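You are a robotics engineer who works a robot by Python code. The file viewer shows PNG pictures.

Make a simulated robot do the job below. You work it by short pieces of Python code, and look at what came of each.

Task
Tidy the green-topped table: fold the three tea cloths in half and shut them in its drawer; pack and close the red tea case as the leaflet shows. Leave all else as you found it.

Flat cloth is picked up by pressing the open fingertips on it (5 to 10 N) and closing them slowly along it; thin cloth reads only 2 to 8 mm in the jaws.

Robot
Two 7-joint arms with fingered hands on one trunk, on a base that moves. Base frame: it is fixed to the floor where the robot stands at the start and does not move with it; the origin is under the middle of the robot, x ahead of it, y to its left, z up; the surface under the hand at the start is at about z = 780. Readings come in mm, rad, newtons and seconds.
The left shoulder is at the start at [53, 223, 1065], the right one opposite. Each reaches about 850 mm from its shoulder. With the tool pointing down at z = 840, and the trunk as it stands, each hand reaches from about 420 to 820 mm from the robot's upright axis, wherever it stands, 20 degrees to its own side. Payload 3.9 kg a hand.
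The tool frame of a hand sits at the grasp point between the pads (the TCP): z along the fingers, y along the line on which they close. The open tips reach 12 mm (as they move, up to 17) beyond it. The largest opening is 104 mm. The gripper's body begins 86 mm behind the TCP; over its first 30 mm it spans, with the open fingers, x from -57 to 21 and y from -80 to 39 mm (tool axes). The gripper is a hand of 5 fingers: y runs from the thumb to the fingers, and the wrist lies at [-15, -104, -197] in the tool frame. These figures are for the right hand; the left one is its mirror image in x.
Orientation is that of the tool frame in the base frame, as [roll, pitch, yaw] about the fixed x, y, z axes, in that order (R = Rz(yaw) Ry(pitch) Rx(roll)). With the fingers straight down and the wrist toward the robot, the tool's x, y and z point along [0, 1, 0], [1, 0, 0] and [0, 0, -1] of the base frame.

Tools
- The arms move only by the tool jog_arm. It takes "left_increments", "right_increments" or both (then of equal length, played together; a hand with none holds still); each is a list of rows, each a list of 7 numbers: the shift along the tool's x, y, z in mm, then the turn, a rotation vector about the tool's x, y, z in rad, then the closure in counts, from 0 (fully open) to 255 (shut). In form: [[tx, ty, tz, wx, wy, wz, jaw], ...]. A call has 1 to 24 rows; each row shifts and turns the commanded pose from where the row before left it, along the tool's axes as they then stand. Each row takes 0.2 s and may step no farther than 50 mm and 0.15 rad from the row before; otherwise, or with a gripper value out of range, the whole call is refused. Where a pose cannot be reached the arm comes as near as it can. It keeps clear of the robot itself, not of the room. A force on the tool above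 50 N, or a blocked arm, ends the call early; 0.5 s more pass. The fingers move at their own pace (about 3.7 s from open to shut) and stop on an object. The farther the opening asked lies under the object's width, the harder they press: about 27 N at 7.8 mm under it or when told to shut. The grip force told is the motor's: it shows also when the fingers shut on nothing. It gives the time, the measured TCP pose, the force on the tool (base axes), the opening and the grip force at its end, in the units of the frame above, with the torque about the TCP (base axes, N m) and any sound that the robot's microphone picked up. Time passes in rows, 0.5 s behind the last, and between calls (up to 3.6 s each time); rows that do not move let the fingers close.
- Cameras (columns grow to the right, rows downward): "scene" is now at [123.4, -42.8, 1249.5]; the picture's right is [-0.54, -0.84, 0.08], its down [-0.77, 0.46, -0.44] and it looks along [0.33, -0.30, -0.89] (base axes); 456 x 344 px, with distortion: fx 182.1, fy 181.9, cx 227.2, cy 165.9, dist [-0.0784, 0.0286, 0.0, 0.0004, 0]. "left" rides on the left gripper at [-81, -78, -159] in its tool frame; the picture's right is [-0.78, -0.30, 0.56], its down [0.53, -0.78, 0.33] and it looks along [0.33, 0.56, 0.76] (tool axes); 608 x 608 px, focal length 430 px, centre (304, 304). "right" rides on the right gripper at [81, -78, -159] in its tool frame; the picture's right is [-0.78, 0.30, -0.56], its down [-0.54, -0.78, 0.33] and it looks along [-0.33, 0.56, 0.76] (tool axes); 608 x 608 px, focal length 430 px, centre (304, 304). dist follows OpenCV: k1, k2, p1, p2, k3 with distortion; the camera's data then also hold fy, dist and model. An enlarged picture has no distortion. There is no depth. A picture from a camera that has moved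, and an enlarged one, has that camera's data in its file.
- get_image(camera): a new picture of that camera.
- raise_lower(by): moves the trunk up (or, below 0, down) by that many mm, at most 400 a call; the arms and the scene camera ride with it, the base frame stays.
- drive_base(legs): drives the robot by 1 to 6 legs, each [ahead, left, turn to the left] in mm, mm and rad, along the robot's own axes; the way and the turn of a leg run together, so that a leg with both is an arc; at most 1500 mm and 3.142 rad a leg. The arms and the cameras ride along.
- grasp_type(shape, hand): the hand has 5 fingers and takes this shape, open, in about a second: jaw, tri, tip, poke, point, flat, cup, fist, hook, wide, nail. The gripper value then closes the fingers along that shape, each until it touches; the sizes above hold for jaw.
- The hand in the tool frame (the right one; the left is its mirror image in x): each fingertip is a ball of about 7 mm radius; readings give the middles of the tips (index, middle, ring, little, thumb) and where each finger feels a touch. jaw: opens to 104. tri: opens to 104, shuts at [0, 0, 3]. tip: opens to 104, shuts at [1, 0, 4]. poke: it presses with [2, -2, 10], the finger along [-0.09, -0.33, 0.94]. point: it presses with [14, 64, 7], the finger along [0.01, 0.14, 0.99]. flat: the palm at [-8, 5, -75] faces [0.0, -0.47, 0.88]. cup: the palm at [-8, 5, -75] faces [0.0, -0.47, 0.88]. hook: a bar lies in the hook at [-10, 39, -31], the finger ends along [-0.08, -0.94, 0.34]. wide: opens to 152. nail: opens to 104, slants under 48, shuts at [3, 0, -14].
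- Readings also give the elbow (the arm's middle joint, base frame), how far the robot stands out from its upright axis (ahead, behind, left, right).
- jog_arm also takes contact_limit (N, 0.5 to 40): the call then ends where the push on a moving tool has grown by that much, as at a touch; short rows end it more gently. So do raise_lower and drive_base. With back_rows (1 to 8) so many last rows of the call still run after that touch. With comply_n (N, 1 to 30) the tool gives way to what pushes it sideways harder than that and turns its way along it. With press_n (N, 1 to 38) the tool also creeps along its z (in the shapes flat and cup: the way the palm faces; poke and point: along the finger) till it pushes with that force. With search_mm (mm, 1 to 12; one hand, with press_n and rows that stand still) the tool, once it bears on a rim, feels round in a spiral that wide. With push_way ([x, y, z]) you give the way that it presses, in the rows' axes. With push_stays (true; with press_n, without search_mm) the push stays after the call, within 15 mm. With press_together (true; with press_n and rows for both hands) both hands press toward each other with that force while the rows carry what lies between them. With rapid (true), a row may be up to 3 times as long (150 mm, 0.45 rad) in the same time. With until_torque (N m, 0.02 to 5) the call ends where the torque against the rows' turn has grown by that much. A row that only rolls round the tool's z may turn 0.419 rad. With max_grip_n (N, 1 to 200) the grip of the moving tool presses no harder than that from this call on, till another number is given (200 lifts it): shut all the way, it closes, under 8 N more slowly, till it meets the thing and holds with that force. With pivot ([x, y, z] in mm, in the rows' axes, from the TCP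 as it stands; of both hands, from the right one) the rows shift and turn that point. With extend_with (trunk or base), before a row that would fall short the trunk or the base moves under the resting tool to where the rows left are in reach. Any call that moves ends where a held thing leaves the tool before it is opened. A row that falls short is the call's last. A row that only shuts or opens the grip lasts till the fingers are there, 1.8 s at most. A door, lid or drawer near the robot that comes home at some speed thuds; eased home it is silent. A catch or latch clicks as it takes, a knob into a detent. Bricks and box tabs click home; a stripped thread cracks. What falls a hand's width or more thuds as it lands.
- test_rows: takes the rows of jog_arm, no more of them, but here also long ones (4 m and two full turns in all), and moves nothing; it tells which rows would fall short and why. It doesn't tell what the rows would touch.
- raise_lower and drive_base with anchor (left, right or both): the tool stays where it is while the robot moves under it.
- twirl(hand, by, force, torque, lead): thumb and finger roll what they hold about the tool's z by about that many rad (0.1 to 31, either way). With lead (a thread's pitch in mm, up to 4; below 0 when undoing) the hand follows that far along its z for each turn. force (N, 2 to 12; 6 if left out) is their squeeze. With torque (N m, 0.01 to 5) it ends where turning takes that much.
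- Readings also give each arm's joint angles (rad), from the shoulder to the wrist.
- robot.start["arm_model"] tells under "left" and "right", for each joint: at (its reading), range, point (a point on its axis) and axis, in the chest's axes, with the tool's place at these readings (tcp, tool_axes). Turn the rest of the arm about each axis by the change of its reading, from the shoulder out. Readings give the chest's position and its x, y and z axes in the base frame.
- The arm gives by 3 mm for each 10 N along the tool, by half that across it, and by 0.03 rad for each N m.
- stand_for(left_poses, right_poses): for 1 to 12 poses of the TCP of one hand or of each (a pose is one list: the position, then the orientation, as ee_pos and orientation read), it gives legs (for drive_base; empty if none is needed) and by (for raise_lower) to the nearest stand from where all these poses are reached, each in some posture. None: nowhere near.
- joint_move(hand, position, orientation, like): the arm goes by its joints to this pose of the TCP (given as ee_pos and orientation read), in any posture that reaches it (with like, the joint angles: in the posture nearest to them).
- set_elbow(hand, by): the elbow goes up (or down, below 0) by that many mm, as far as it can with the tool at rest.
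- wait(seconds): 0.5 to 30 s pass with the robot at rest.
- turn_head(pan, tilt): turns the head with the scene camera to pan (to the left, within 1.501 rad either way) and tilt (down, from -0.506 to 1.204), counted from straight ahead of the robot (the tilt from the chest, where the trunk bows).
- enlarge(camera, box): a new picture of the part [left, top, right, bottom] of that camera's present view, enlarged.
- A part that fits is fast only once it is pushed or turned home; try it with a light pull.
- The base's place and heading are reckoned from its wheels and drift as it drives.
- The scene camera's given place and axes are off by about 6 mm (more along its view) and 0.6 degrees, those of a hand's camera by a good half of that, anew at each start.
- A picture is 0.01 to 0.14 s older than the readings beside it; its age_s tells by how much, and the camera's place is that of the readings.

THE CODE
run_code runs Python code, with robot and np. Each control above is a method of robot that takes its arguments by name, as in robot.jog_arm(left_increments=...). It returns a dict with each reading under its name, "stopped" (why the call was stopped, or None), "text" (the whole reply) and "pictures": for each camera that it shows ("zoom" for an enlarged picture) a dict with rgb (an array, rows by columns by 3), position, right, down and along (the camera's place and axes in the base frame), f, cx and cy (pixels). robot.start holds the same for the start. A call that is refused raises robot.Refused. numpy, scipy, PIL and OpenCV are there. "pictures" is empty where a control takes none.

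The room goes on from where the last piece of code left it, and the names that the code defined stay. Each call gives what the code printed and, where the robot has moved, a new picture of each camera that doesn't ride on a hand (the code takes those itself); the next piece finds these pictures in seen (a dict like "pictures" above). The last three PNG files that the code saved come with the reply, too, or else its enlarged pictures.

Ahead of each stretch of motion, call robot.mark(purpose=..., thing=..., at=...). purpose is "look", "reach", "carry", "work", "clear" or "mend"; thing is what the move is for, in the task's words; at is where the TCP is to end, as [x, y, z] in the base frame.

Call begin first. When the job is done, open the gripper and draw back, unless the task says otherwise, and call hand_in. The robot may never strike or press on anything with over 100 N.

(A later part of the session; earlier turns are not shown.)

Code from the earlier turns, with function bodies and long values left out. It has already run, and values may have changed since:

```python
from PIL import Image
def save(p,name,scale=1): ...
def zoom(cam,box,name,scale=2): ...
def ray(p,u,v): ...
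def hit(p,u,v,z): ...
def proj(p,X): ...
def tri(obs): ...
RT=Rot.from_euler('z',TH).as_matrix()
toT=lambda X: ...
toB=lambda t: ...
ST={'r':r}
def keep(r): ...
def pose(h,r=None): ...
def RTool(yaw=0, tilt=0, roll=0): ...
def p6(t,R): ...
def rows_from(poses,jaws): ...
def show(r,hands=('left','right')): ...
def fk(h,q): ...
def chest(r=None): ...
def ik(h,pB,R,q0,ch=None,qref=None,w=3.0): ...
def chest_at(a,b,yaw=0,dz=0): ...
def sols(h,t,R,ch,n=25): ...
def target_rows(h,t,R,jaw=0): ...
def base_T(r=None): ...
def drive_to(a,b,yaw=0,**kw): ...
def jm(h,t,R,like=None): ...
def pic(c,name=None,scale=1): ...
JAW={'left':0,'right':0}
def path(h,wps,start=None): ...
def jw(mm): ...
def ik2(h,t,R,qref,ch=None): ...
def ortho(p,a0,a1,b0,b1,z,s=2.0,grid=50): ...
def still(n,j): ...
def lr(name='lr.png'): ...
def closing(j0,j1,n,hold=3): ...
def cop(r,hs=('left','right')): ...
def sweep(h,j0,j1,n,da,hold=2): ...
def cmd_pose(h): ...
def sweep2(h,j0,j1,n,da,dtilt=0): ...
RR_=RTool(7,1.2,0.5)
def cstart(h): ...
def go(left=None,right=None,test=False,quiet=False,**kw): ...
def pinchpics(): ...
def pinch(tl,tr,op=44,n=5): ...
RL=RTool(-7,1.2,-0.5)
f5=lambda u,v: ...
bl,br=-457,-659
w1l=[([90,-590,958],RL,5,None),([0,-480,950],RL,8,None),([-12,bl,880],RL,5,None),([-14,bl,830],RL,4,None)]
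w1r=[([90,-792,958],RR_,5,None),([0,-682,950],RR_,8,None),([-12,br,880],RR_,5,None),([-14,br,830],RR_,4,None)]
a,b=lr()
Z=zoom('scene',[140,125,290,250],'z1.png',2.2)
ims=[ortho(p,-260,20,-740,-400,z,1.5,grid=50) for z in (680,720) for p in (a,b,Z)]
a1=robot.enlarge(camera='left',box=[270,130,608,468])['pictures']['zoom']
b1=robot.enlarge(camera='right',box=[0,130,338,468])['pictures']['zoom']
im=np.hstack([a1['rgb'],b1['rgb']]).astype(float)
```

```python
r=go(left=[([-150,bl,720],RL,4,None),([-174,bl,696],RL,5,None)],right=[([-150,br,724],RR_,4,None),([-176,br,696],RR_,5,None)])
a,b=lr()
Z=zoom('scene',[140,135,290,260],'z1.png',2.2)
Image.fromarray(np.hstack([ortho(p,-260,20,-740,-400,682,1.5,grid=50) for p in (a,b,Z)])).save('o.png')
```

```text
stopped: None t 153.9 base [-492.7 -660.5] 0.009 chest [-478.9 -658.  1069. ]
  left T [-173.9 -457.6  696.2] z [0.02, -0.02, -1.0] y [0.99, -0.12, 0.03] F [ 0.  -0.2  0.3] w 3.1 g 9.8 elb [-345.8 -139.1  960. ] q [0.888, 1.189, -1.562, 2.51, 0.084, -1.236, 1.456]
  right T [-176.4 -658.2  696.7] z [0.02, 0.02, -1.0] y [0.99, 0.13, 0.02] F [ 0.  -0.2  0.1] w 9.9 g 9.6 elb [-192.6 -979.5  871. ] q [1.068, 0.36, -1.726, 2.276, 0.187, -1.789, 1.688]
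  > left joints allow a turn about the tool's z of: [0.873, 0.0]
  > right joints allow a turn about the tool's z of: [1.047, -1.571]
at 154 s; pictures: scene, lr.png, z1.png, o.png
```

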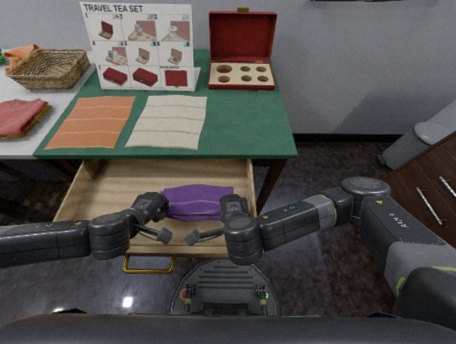

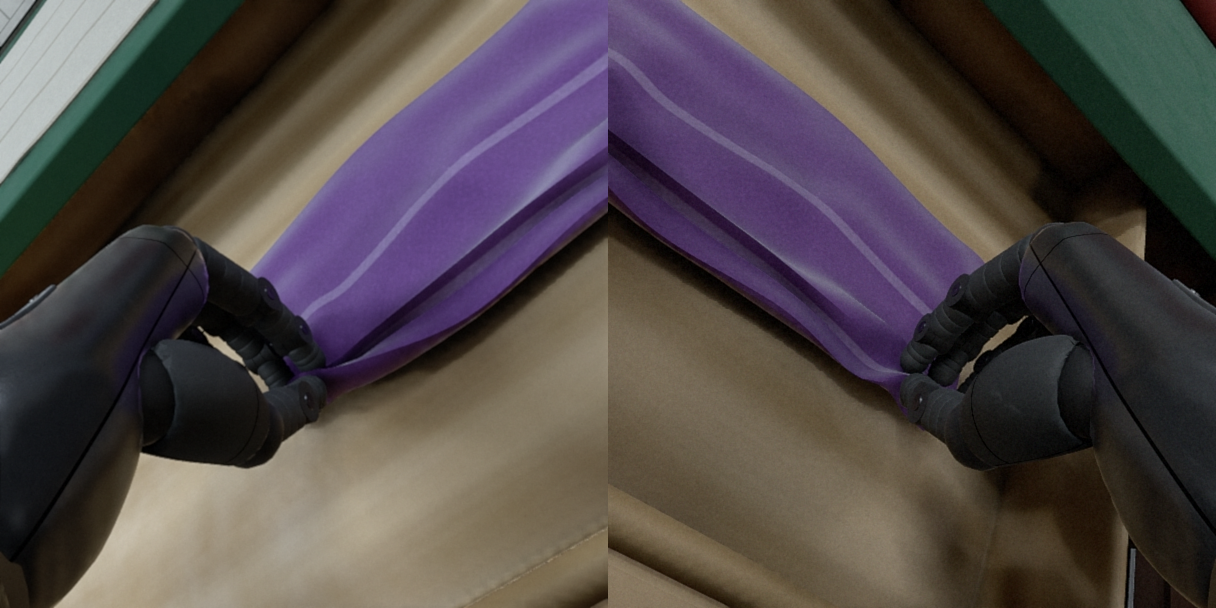

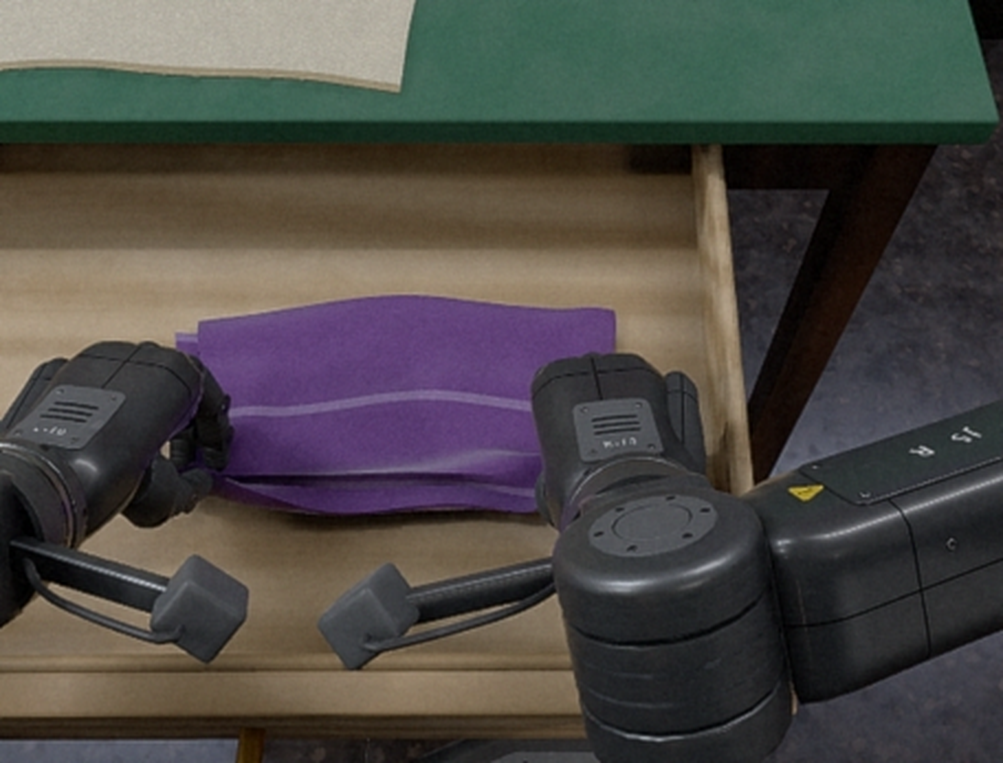

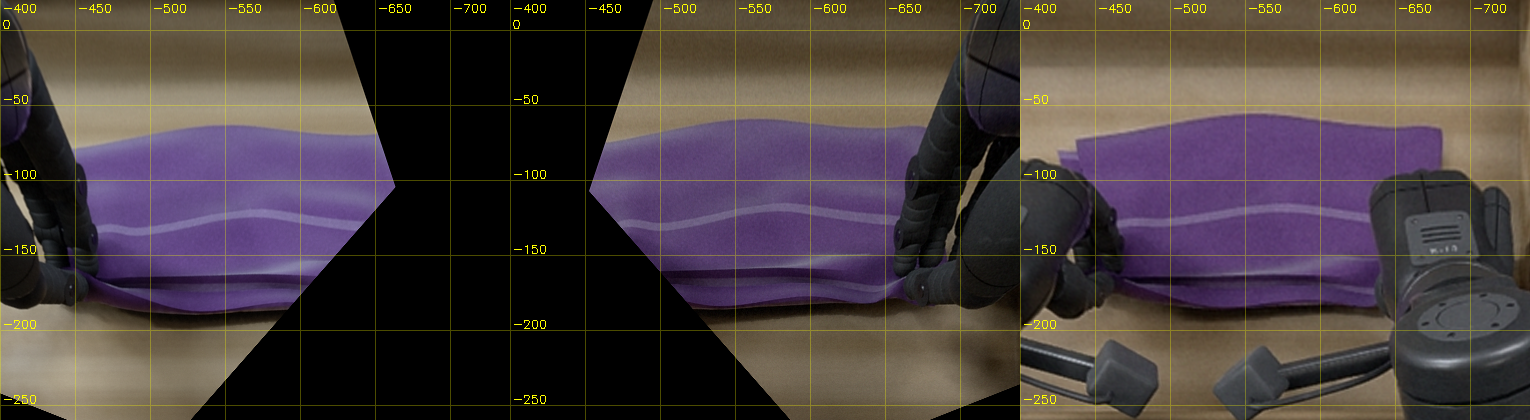

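```python
robot.mark(purpose='clear',thing='purple tea cloth',at=toB([-40,br,860]).tolist())
wl=[(None,None,1,jw(44)),([-164,bl-2,720],RL,4,None),([-120,bl,775],RL,4,None),([-30,bl+10,850],RL,6,None)]
wr=[(None,None,1,jw(44)),([-170,br,720],RR_,4,None),([-125,br,775],RR_,4,None),([-30,br+10,850],RR_,6,None)]
r=go(left=wl,right=wr)
Z=zoom('scene',[140,150,270,240],'z1.png',2.4)
Image.fromarray(ortho(Z,-260,20,-740,-400,682,2.5,grid=50)).save('o.png')
```

```text
left hand would fall short: row 3, 4, 5, 7 (row 3: joint 4 at its end (1 is at the shoulder); short by 6.0 mm and 0.0 rad; another posture of the arm reaches the last pose; with extend_with the robot looks for a place from which the rows are in reach)
left_increments 15 20.9 0.002
right_increments 15 21.8 0.002
Traceback (most recent call last):
  File "code56", line 5, in <module>
    r=go(left=wl,right=wr)
  File "code38", line 15, in go
    raise RuntimeError('not in reach')
RuntimeError: not in reach
at 154 s; pictures: scene
```

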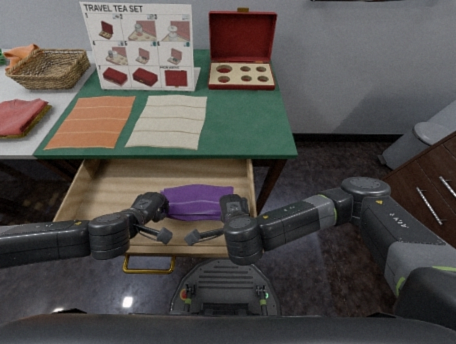

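```python
wl=[(None,None,1,jw(44)),([-168,bl-2,720],RTool(-7,-6,-0.5),4,None),([-120,bl,775],RTool(-7,-3,-0.5),4,None),([-30,bl+10,850],RL,6,None)]
r=go(left=wl,right=wr)
Z=zoom('scene',[140,150,270,240],'z1.png',2.4)
Image.fromarray(ortho(Z,-260,20,-740,-400,682,2.5,grid=50)).save('o.png')
```

```text
left hand would fall short: row 6 (row 6: joint 4 at its end (1 is at the shoulder); short by 7.0 mm and 0.0 rad; another posture of the arm reaches the last pose; with extend_with the robot looks for a place from which the rows are in reach)
left_increments 15 21.5 0.033
right_increments 15 21.8 0.002
Traceback (most recent call last):
  File "code57", line 3, in <module>
    r=go(left=wl,right=wr)
  File "code38", line 15, in go
    raise RuntimeError('not in reach')
RuntimeError: not in reach
at 154 s; pictures: scene
```

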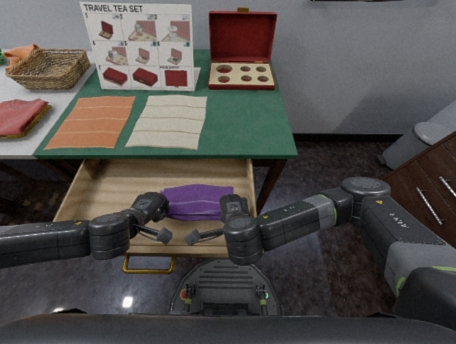

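```python
wl=[(None,None,1,jw(44)),([-166,bl-2,720],RTool(-7,-8,-0.5),4,None),([-115,bl,772],RTool(-7,-7,-0.5),4,None),([-30,bl+10,850],RL,6,None)]
r=go(left=wl,right=wr)
Z=zoom('scene',[140,150,270,240],'z1.png',2.4)
Image.fromarray(ortho(Z,-260,20,-740,-400,682,2.5,grid=50)).save('o.png')
```

```text
stopped: None t 159.0 base [-492.7 -660.5] 0.009 chest [-477.8 -658.1 1069.2]
  left T [ -29.7 -446.7  849.2] z [0.02, -0.01, -1.0] y [0.99, -0.13, 0.02] F [-0.3 -0.2  0. ] w 42.9 g 0.1 elb [-280.6 -153.3 1014. ] q [1.381, 1.094, -1.248, 2.265, 0.895, -1.328, 1.054]
  right T [ -29.5 -649.7  849.4] z [0.02, 0.01, -1.0] y [0.99, 0.12, 0.02] F [ 0.2 -0.3  0. ] w 42.6 g 0.1 elb [-139.8 -972.7  966. ] q [1.388, 0.339, -1.292, 2.039, 0.681, -1.745, 1.354]
  > left joints allow a turn about the tool's z of: [3.84, -1.92]
  > right joints allow a turn about the tool's z of: [1.745, -4.014]
at 159 s; pictures: scene, z1.png, o.png
```

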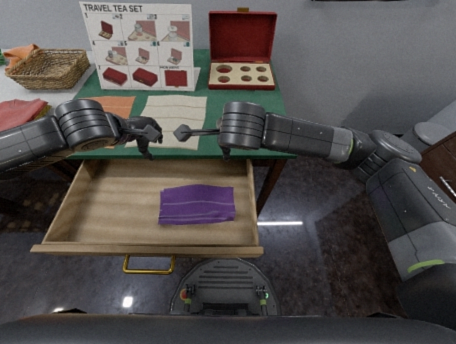

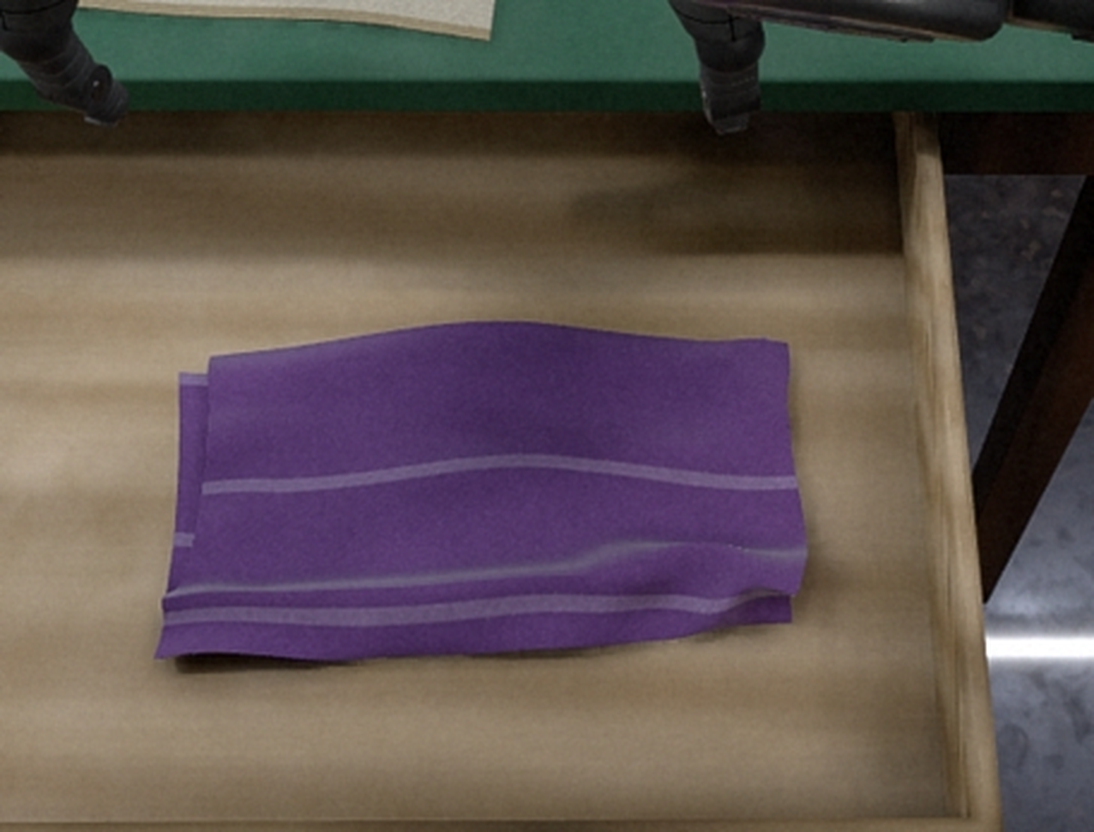

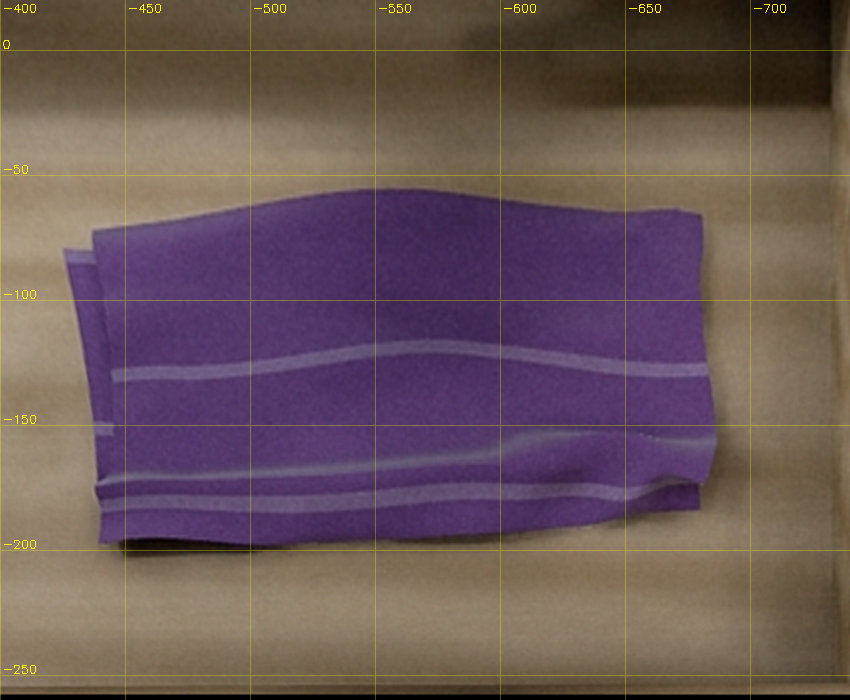

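```python
robot.mark(purpose='reach',thing='white tea cloth',at=toB([168,-533,795]).tolist())
r=drive_to(-503,-410); show(r)
Zw=robot.enlarge(camera='scene',box=[175,85,290,165])['pictures']['zoom']
RL=RTool(-7,0.4,-0.5); RR_=RTool(7,0.4,0.5)
r=go(left=[([80,-280,850],RL,6,jw(42)),([166,-335,822],RL,7,None)],right=[([80,-480,850],RR_,6,jw(42)),([166,-533,822],RR_,7,None)])
a=pic('left');b=pic('right');Z=zoom('scene',[175,80,290,165],'z1.png',2.2)
Image.fromarray(np.hstack([ortho(p,-20,340,-600,-280,782,1.8) for p in (a,b,Z)])).save('o.png')
```

```text
stopped: None t 161.3 base [-501.8 -418. ] -0.012 chest [-486.4 -416.6 1069.1]
  left T [ -35.8 -211.1  849.2] z [0.02, -0.01, -1.0] y [0.99, -0.14, 0.02] F [-0.4  0.   0.1] w 42.9 g 0.1 elb [-282.4   84.2 1014. ] q [1.382, 1.094, -1.248, 2.265, 0.895, -1.33, 1.054]
  right T [ -38.4 -413.5  849.2] z [0.02, 0.01, -1.0] y [0.99, 0.1, 0.02] F [ 0.  -0.2  0.1] w 42.6 g 0.0 elb [-151.4 -737.3  970. ] q [1.401, 0.34, -1.307, 2.039, 0.689, -1.737, 1.368]
stopped: None t 164.9 base [-501.8 -418. ] -0.012 chest [-484.6 -418.5 1068.6]
  left T [ 165.4 -334.8  821.6] z [0.0, -0.01, -1.0] y [0.99, -0.12, 0.01] F [-0.2 -0.2  0.2] w 42.4 g 0.0 elb [-145.8  -83.8  992. ] q [1.47, 0.417, -1.293, 1.34, 0.843, -1.211, 0.827]
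  right T [ 166.4 -533.1  822.1] z [0.01, 0.01, -1.0] y [0.99, 0.12, 0.01] F [-0.1 -0.3  0.2] w 42.6 g 0.1 elb [-159.3 -768.5  981. ] q [1.424, 0.442, -1.215, 1.344, 0.829, -1.213, 0.744]
  > left joints allow a turn about the tool's z of: [1.396, -1.571]
  > right joints allow a turn about the tool's z of: [1.571, -1.396]
at 165 s; pictures: scene, z1.png, o.png
```

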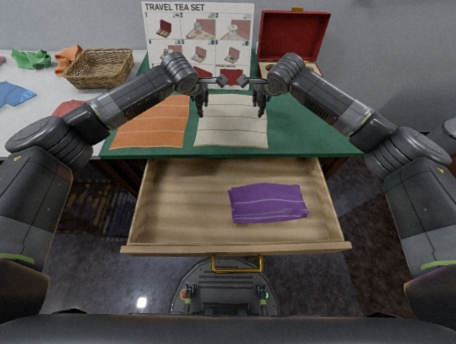

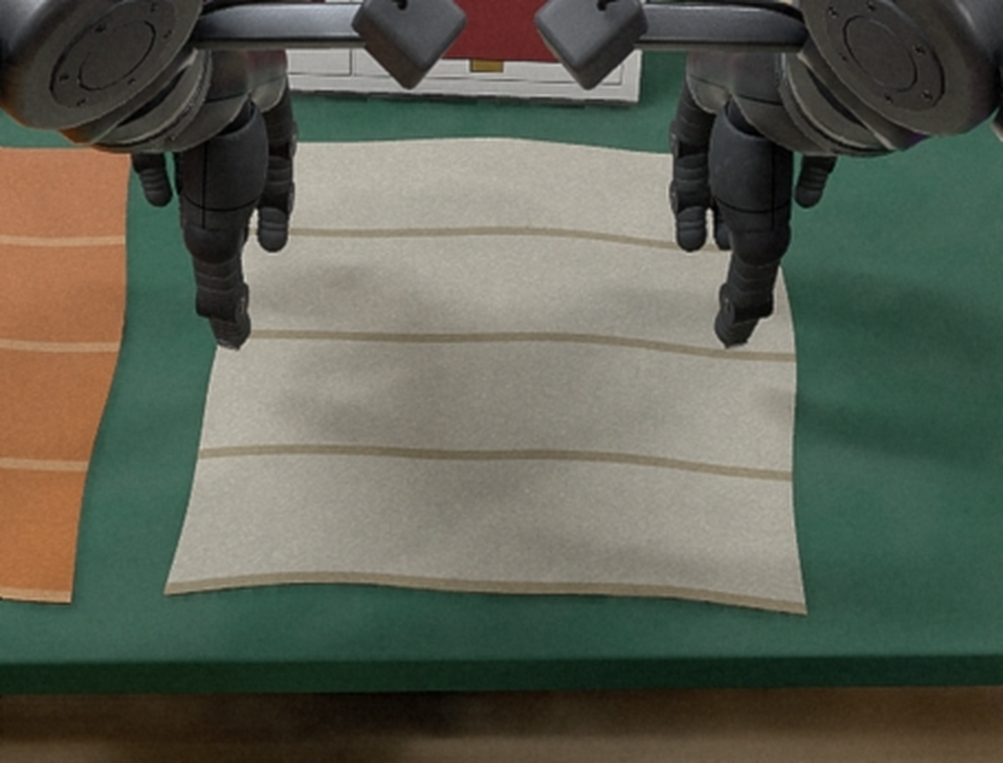

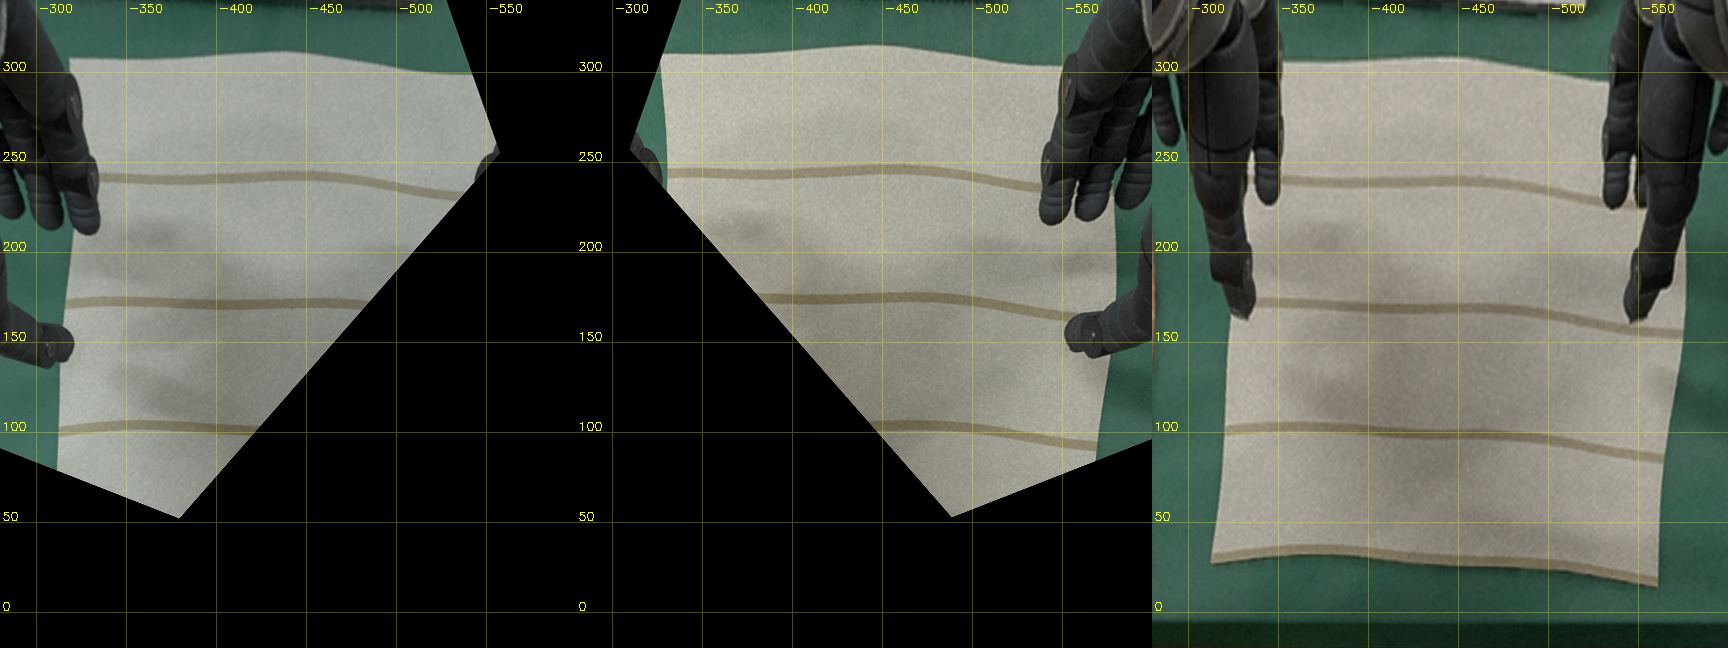

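```python
def gather(tl,tr,op=42,op2=22,da=-7,n=4,z=782):
    go(left=[([tl[0],tl[1],z+13],RL,n,jw(op))],right=[([tr[0],tr[1],z+13],RR_,n,jw(op))],quiet=True)
    r=keep(robot.jog_arm(left_increments=still(6,jw(op)),right_increments=still(6,jw(op)),press_n=8,max_grip_n=10)); cop(r)
    r=keep(robot.jog_arm(left_increments=sweep('left',jw(op),jw(op2),6,da,1),right_increments=sweep('right',jw(op),jw(op2),6,da,1),press_n=8)); show(r); cop(r)
    JAW.update(left=jw(op2),right=jw(op2))
robot.mark(purpose='work',thing='white tea cloth',at=toB([160,-546,792]).tolist())
gather([171,-345],[162,-546])
pinchpics()
Z=zoom('scene',[175,80,290,165],'z1.png',2.2)
```

```text
left F [-0.6  1.4  7.7] T [72.6 -5.5 60. ] cop a,b 1.6 7.4 [[-6.6, 27.9, 4.4], [11.4, 27.5, 3.2], [28.1, 28.3, 0.5], [42.5, 30.7, -11.7], [-0.1, -30.4, 3.0]]
right F [-0.6 -1.4  8.6] T [ -4.8 172.6 -10. ] cop a,b -19.2 1.2 [[5.6, 28.3, 4.6], [-11.1, 28.0, 3.9], [-27.0, 29.0, -0.2], [-42.8, 30.4, -13.2], [0.7, -28.6, 2.9]]
stopped: stopped in row 7 (left hand): the held thing left the tool; the commanded pose is now the measured one t 169.8 base [-501.9 -417.9] -0.012 chest [-484.7 -418.6 1068.8]
  left T [ 166.8 -345.8  791.8] z [0.02, -0.01, -1.0] y [0.99, -0.12, 0.02] F [0.9 0.1 1.1] w 26.3 g 9.9 elb [-146.2  -92.   979. ] q [1.429, 0.393, -1.33, 1.318, 0.784, -1.152, 0.871]
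  right T [ 157.1 -545.5  791.6] z [0.01, 0.01, -1.0] y [0.99, 0.12, 0.02] F [ 0.4 -0.6  0.6] w 23.9 g 9.8 elb [-170.6 -783.   967. ] q [1.37, 0.49, -1.239, 1.388, 0.798, -1.159, 0.771]
  > left joints allow a turn about the tool's z of: [1.396, -1.396]
  > right joints allow a turn about the tool's z of: [1.571, -1.396]
  > stopped in row 7 (left hand): the held thing left the tool; the commanded pose is now the measured one
left F [0.9 0.1 1.1] T [  4.  -19.6 -20. ] cop a,b 8.8 2.8 [[-6.2, 16.5, 3.1], [10.9, 26.9, 3.9], [27.8, 19.3, 1.3], [43.3, 20.8, -12.3], [-0.9, -9.6, 0.6]]
right F [ 0.4 -0.6  0.6] T [53.  -9.5 30. ] cop a,b 7.9 99.8 [[5.4, 12.6, 1.5], [-9.9, 24.0, 2.3], [-26.2, 17.6, -0.4], [-43.2, 20.0, -11.7], [2.0, -4.3, -1.0]]
at 171 s; pictures: scene, lr.png, z1.png
```

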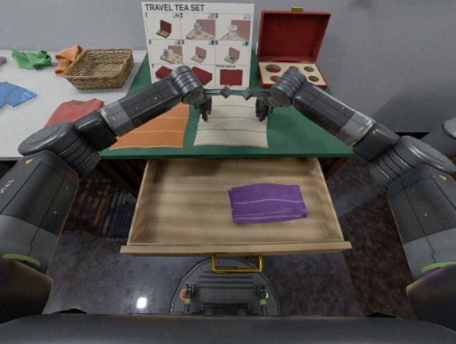

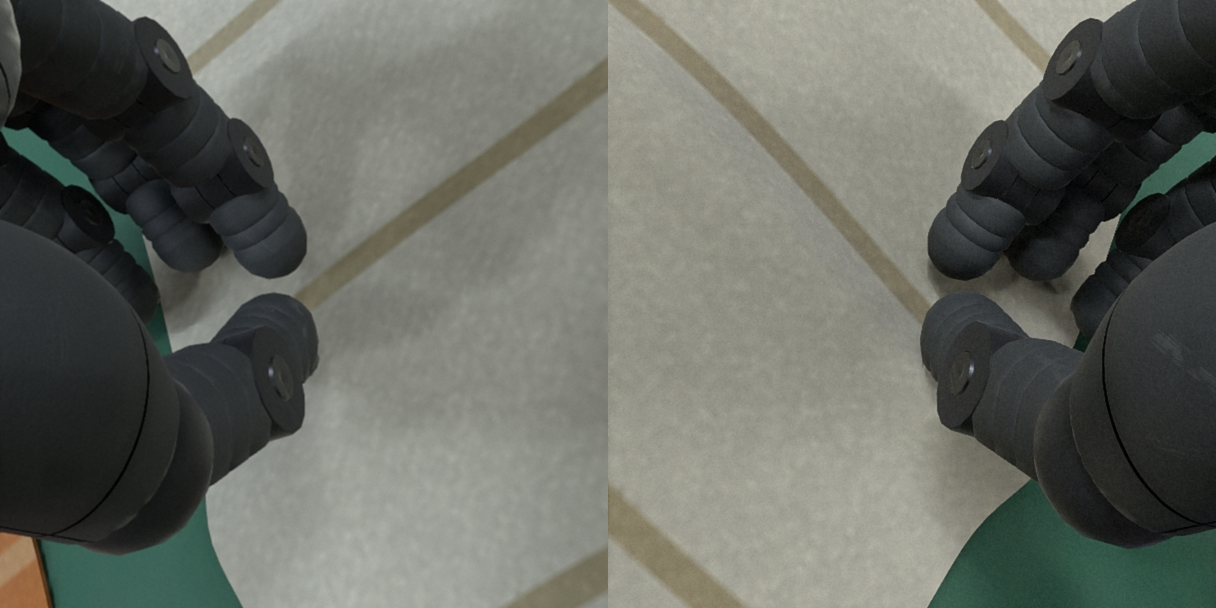

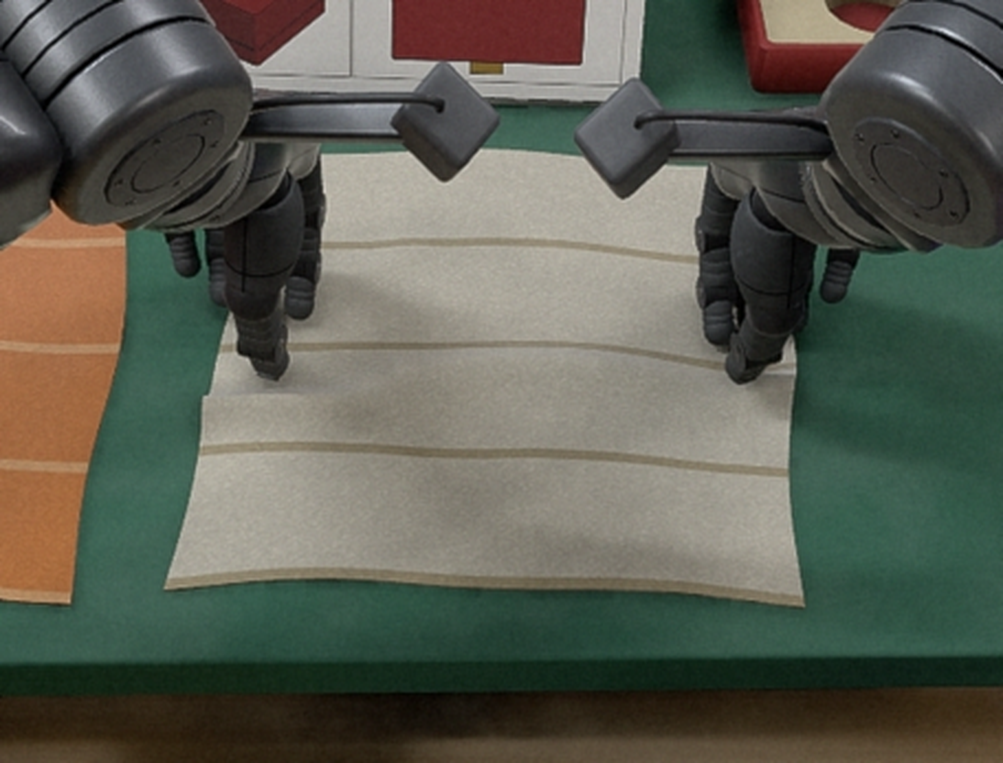

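```python
robot.mark(purpose='mend',thing='white tea cloth',at=toB([168,-546,800]).tolist())
RL=RTool(-7,8,-0.5); RR_=RTool(7,8,0.5)
r=go(left=[([168,-345,806],RTool(-7,3,-0.5),3,jw(40)),([172,-345,810],RL,4,None)],right=[([159,-546,806],RTool(7,3,0.5),3,jw(40)),([163,-546,810],RR_,4,None)])
a=pic('left');b=pic('right');Z=zoom('scene',[175,80,290,165],'z1.png',2.2)
Image.fromarray(np.hstack([ortho(p,60,280,-600,-280,782,1.9,grid=20) for p in (a,b,Z)])).save('o.png')
pinchpics()
```

```text
stopped: None t 172.6 base [-501.8 -418. ] -0.012 chest [-484.9 -418.6 1069.1]
  left T [ 175.8 -345.7  810.3] z [0.13, -0.03, -0.99] y [0.98, -0.12, 0.13] F [-0.2 -0.   0. ] w 40.3 g 0.0 elb [-150.4  -81.6  978. ] q [1.422, 0.424, -1.318, 1.386, 0.686, -1.112, 0.93]
  right T [ 166.3 -544.4  811.3] z [0.14, 0.02, -0.99] y [0.98, 0.12, 0.14] F [-0.4 -0.5  0.1] w 39.5 g 0.1 elb [-176.2 -791.3  966. ] q [1.358, 0.52, -1.225, 1.461, 0.689, -1.11, 0.834]
  > left joints allow a turn about the tool's z of: [1.571, -1.571]
  > right joints allow a turn about the tool's z of: [1.745, -1.571]
at 173 s; pictures: scene, z1.png, o.png, lr.png
```

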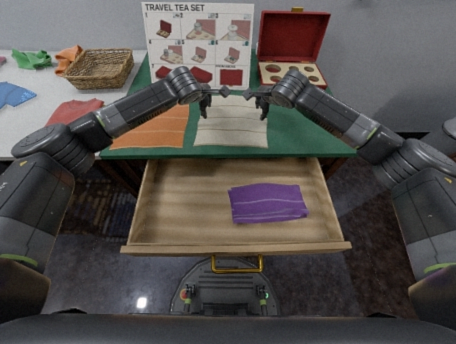

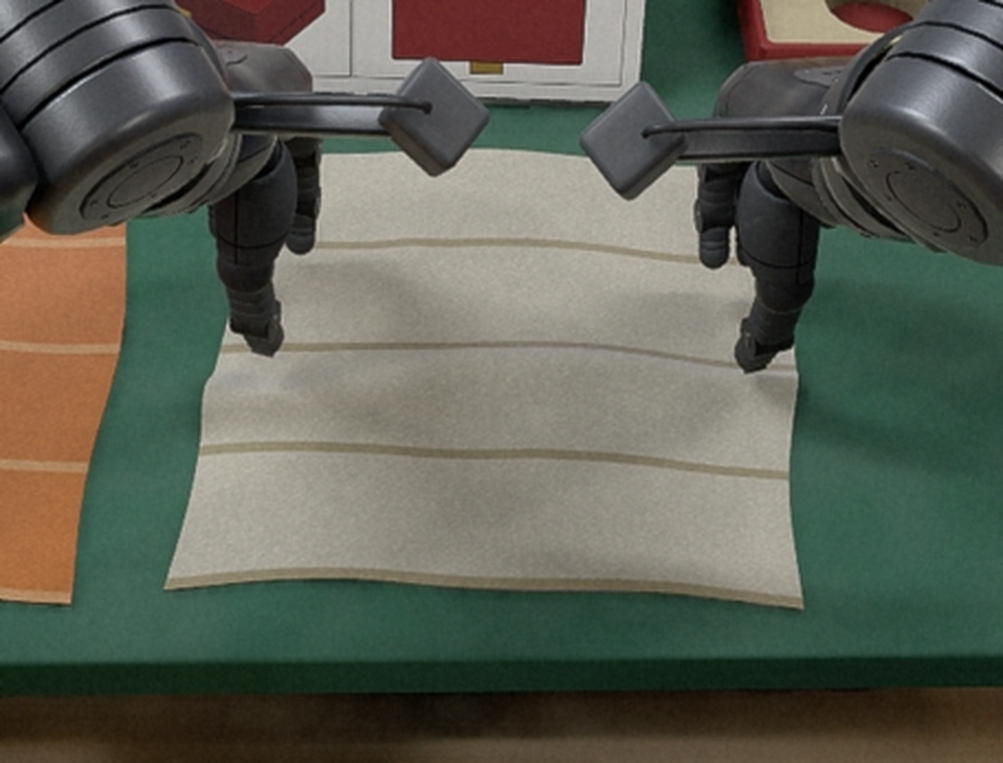

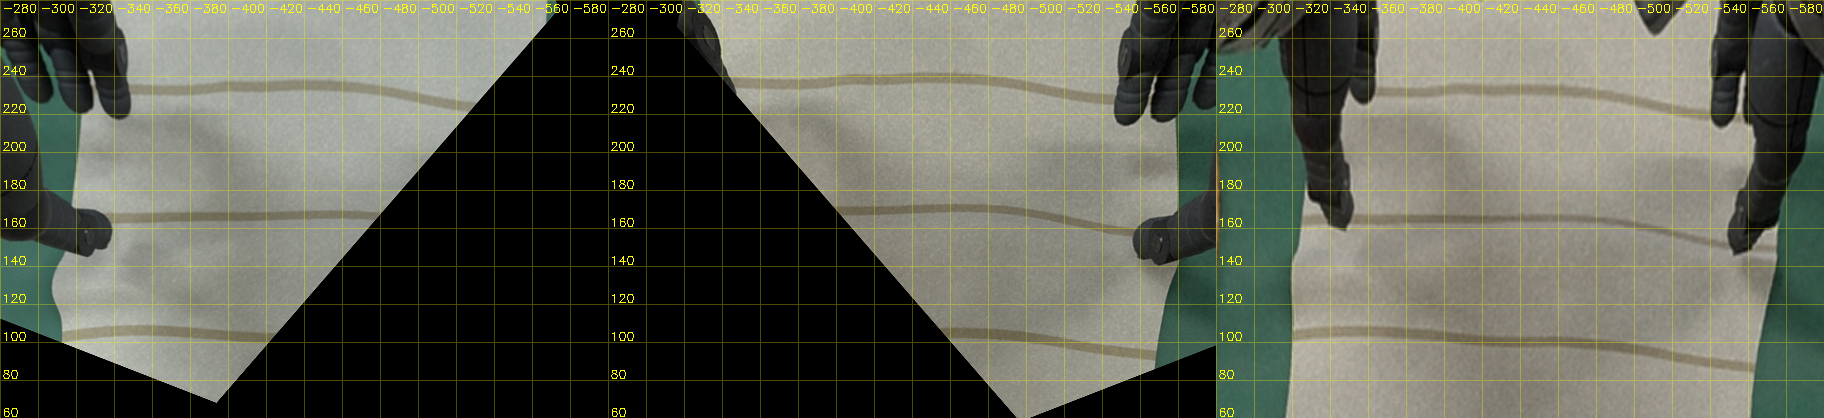

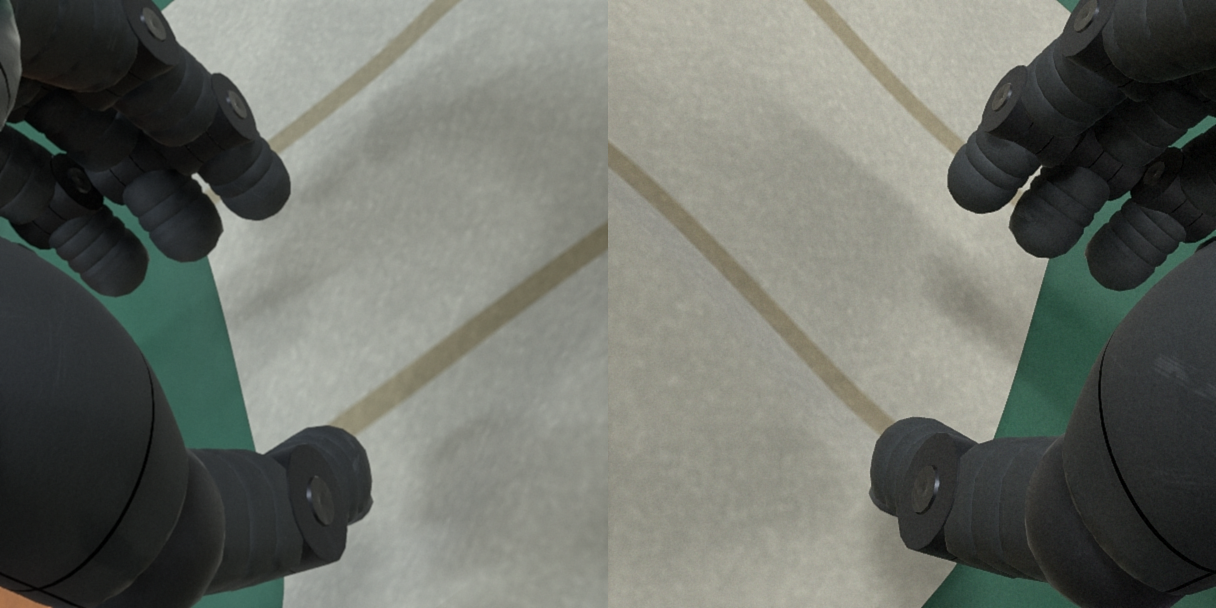

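```python
def cstart(h):
    if np.linalg.norm(ST['r'][h+'_contact_force'])<1.5: return pose(h)
    return (cmd_pose(h),pose(h)[1])
def srows(h,j0,j1,n,da,dz=0):
    R=pose(h)[1]; d=R.T@RT@np.array([da/n,0,dz/n])
    return [[float(d[0]),float(d[1]),float(d[2]),0,0,0,int(round(j))] for j in np.linspace(j0,j1,n+1)[1:]]
robot.mark(purpose='work',thing='white tea cloth',at=toB([172,-546,793]).tolist())
go(left=[([167,-345,798],RL,3,None)],right=[([159,-546,798],RR_,3,None)],quiet=True)
rows={h+'_increments':still(5,jw(40))+srows(h,jw(40),jw(40),5,13) for h in ('left','right')}
r=keep(robot.jog_arm(**rows,press_n=7,max_grip_n=10)); show(r); cop(r)
pinchpics()
Z=zoom('scene',[175,80,290,165],'z1.png',2.2)
```

```text
stopped: None t 176.3 base [-501.8 -418. ] -0.012 chest [-486.6 -418.6 1069. ]
  left T [ 179.8 -345.6  795.9] z [0.13, -0.03, -0.99] y [0.98, -0.12, 0.14] F [-3.8  0.   5.4] w 38.5 g 0.0 elb [-150.3  -86.7  970. ] q [1.396, 0.408, -1.316, 1.346, 0.667, -1.077, 0.922]
  right T [ 171.2 -546.1  795.7] z [0.13, 0.03, -0.99] y [0.98, 0.12, 0.13] F [-1.4 -0.5  1.6] w 39.5 g 0.0 elb [-176.1 -786.2  958. ] q [1.333, 0.503, -1.223, 1.412, 0.677, -1.075, 0.822]
  > left joints allow a turn about the tool's z of: [1.571, -1.571]
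  > right joints allow a turn about the tool's z of: [1.745, -1.571]
left F [-3.8  0.   5.4] T [ 28.3 210.   20. ] cop a,b -31.2 5.2 [[-5.7, 27.0, 3.9], [10.9, 26.9, 3.9], [28.8, 27.3, 1.4], [42.1, 28.9, -12.3], [-1.1, -26.4, 3.4]]
right F [-1.4 -0.5  1.6] T [27.4 15.8 20. ] cop a,b -0.1 20.5 [[6.4, 27.3, 3.5], [-10.8, 25.9, 3.8], [-26.7, 27.4, 0.5], [-42.2, 28.3, -12.3], [-0.4, -25.0, 2.0]]
at 177 s; pictures: scene, lr.png, z1.png
```

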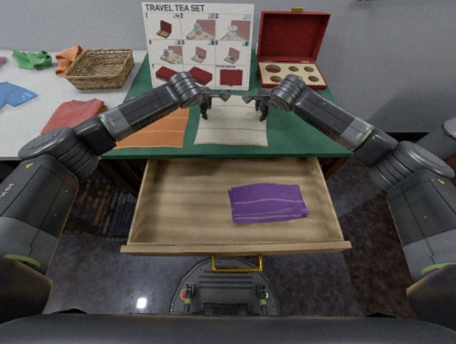

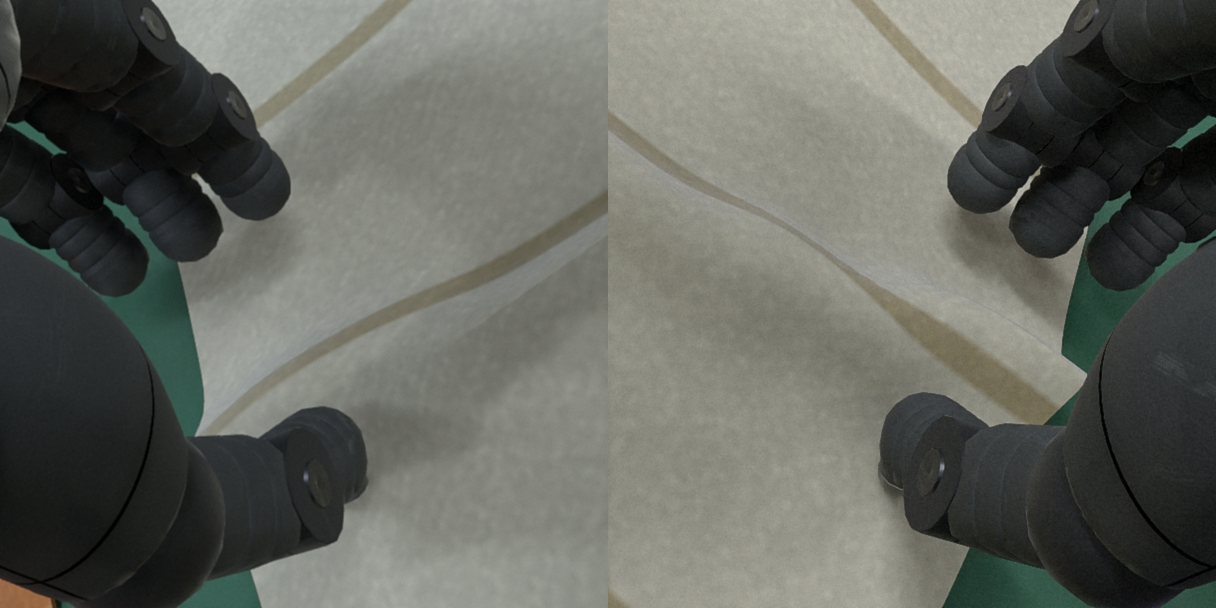

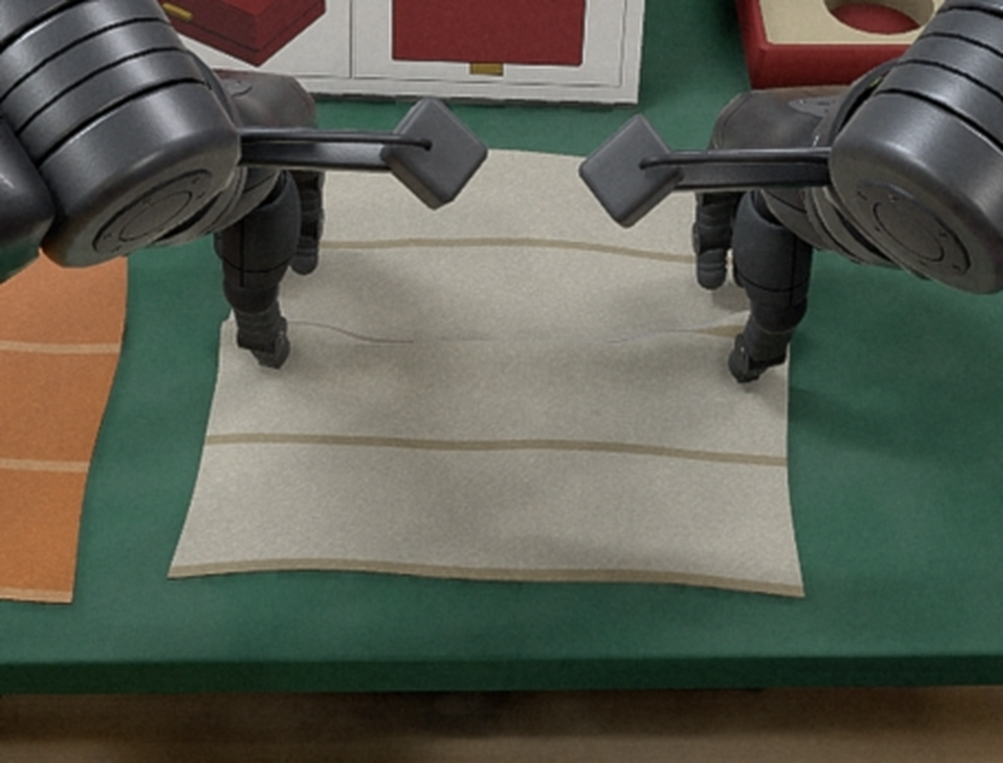

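```python
rows={h+'_increments':still(2,jw(40))+srows(h,jw(40),jw(14),7,0,-3)+still(1,jw(14)) for h in ('left','right')}
r=keep(robot.jog_arm(**rows,press_n=6)); show(r); cop(r); JAW.update(left=jw(14),right=jw(14))
pinchpics()
Z=zoom('scene',[175,80,290,165],'z1.png',2.2)
```

```text
stopped: None t 181.3 base [-501.8 -418. ] -0.012 chest [-486.6 -418.7 1069.2]
  left T [ 181.5 -345.5  791.5] z [0.14, -0.02, -0.99] y [0.98, -0.11, 0.14] F [-0.6 -0.4  7.1] w 11.2 g 1.9 elb [-151.1  -87.9  967. ] q [1.388, 0.403, -1.319, 1.34, 0.639, -1.072, 0.935]
  right T [ 171.8 -546.1  792.8] z [0.14, 0.03, -0.99] y [0.98, 0.12, 0.14] F [-1.6 -0.3  4. ] w 13.8 g 1.2 elb [-177.1 -786.4  956. ] q [1.326, 0.503, -1.223, 1.412, 0.663, -1.066, 0.827]
  > left_touch: [-, -, -, -, [-3.5, -9.3, 10.9]]
  > left joints allow a turn about the tool's z of: [1.396, -1.571]
  > right joints allow a turn about the tool's z of: [1.745, -1.571]
left F [-0.6 -0.4  7.1] T [ 7.5 62.8 10. ] cop a,b -7.9 1.7 [[-5.9, 13.5, 3.6], [11.2, 13.3, 4.3], [26.6, 8.0, -0.1], [42.2, 10.9, -11.8], [-0.5, -6.3, 0.9]]
right F [-1.6 -0.3  4. ] T [27.4 15.8 10. ] cop a,b 0.4 7.7 [[5.6, 12.0, 3.0], [-11.7, 12.8, 2.6], [-28.1, 7.3, 1.2], [-43.0, 9.7, -12.1], [0.8, -10.6, 1.3]]
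at 181 s; pictures: scene, lr.png, z1.png
```

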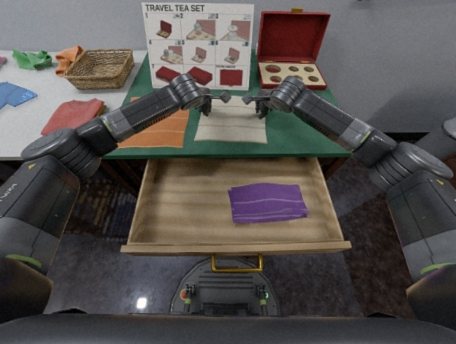

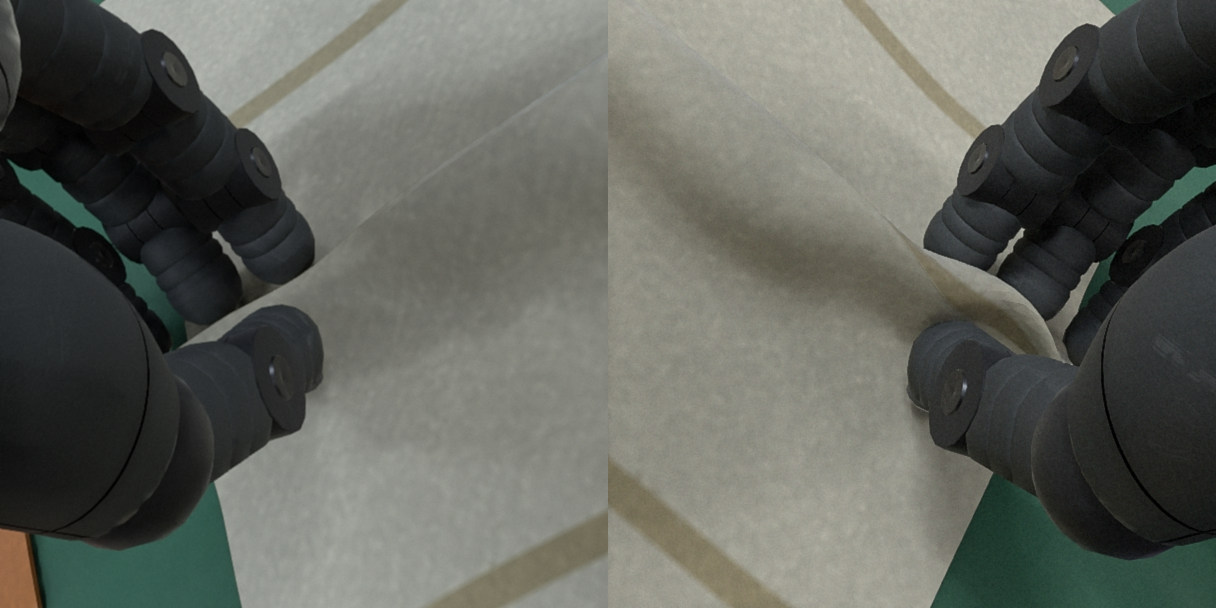

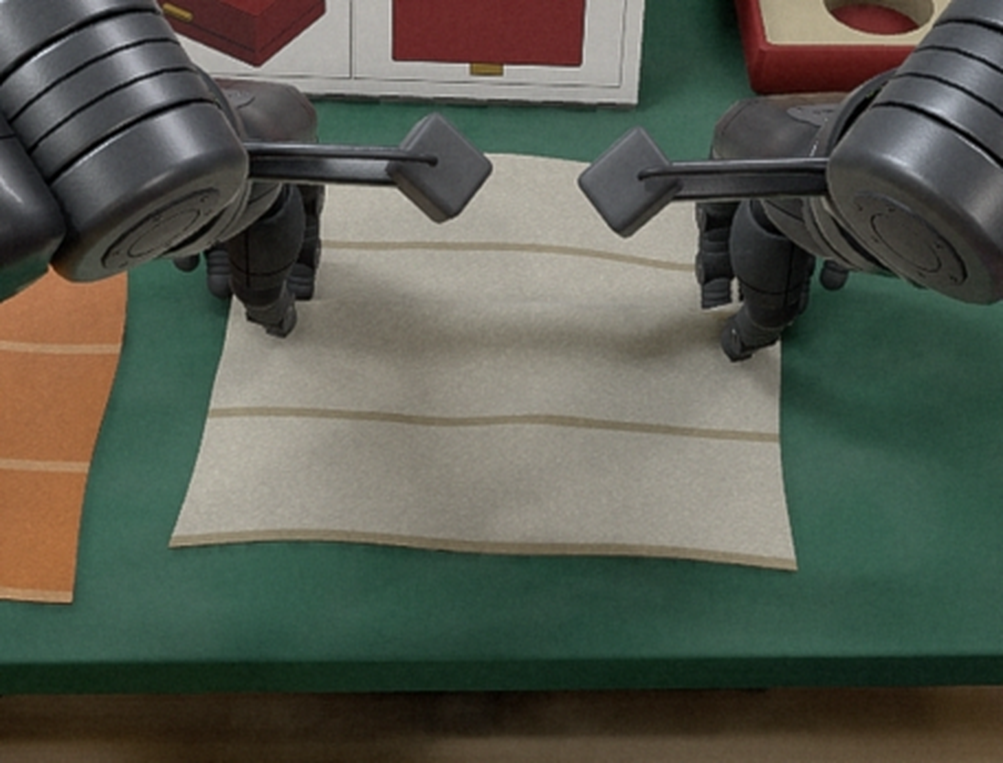

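```python
rows=closing(jw(14),255,3,1)
r=keep(robot.jog_arm(left_increments=rows,right_increments=rows,press_n=4)); cop(r); JAW.update(left=255,right=255)
robot.mark(purpose='work',thing='white tea cloth',at=toB([140,-546,955]).tolist())
RL2=RTool(-7,2,-0.5); RR2=RTool(7,2,0.5)
r=go(left=[([180,-345,815],RL,6,None),([168,-345,900],RL,8,None),([140,-344,955],RL2,6,None)],right=[([171,-546,815],RR_,6,None),([163,-546,900],RR_,8,None),([140,-546,955],RR2,6,None)]);
a,b=lr()
Z=zoom('scene',[170,50,295,150],'z1.png',2.2)
```

```text
left F [-1.7 -1.1  4.7] T [-15.8  27.4  10. ] cop a,b -1.8 -0.9 [[-6.0, 10.0, 4.0], [10.6, 9.0, 2.9], [27.3, 4.5, -0.1], [43.1, 7.0, -11.8], [-0.6, -5.2, 2.1]]
right F [0.2 1.7 3.8] T [-17.3 -64.8  50. ] cop a,b 16.6 -9.4 [[5.5, 10.1, 2.6], [-11.6, 9.6, 3.0], [-28.1, 5.8, 0.6], [-41.6, 7.9, -12.6], [1.3, -4.5, 1.3]]
stopped: None t 187.9 base [-501.8 -418. ] -0.012 chest [-485.4 -418.6 1070.2]
  left T [ 139.7 -344.2  954.9] z [0.04, -0.01, -1.0] y [0.99, -0.13, 0.04] F [ 0.  -0.7 -0.3] w 4.9 g 9.9 elb [-139.2  -81.4 1049. ] q [1.644, 0.424, -1.182, 1.464, 0.944, -1.454, 0.833]
  right T [ 140.3 -545.9  954.9] z [0.03, 0.01, -1.0] y [0.99, 0.12, 0.03] F [-0.2  0.3 -0.1] w 8.3 g 10.1 elb [-157.1 -784.4 1037. ] q [1.595, 0.494, -1.1, 1.475, 0.949, -1.463, 0.724]
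  > left joints allow a turn about the tool's z of: [1.571, -1.745]
  > right joints allow a turn about the tool's z of: [1.745, -1.571]
at 189 s; pictures: scene, lr.png, z1.png
```

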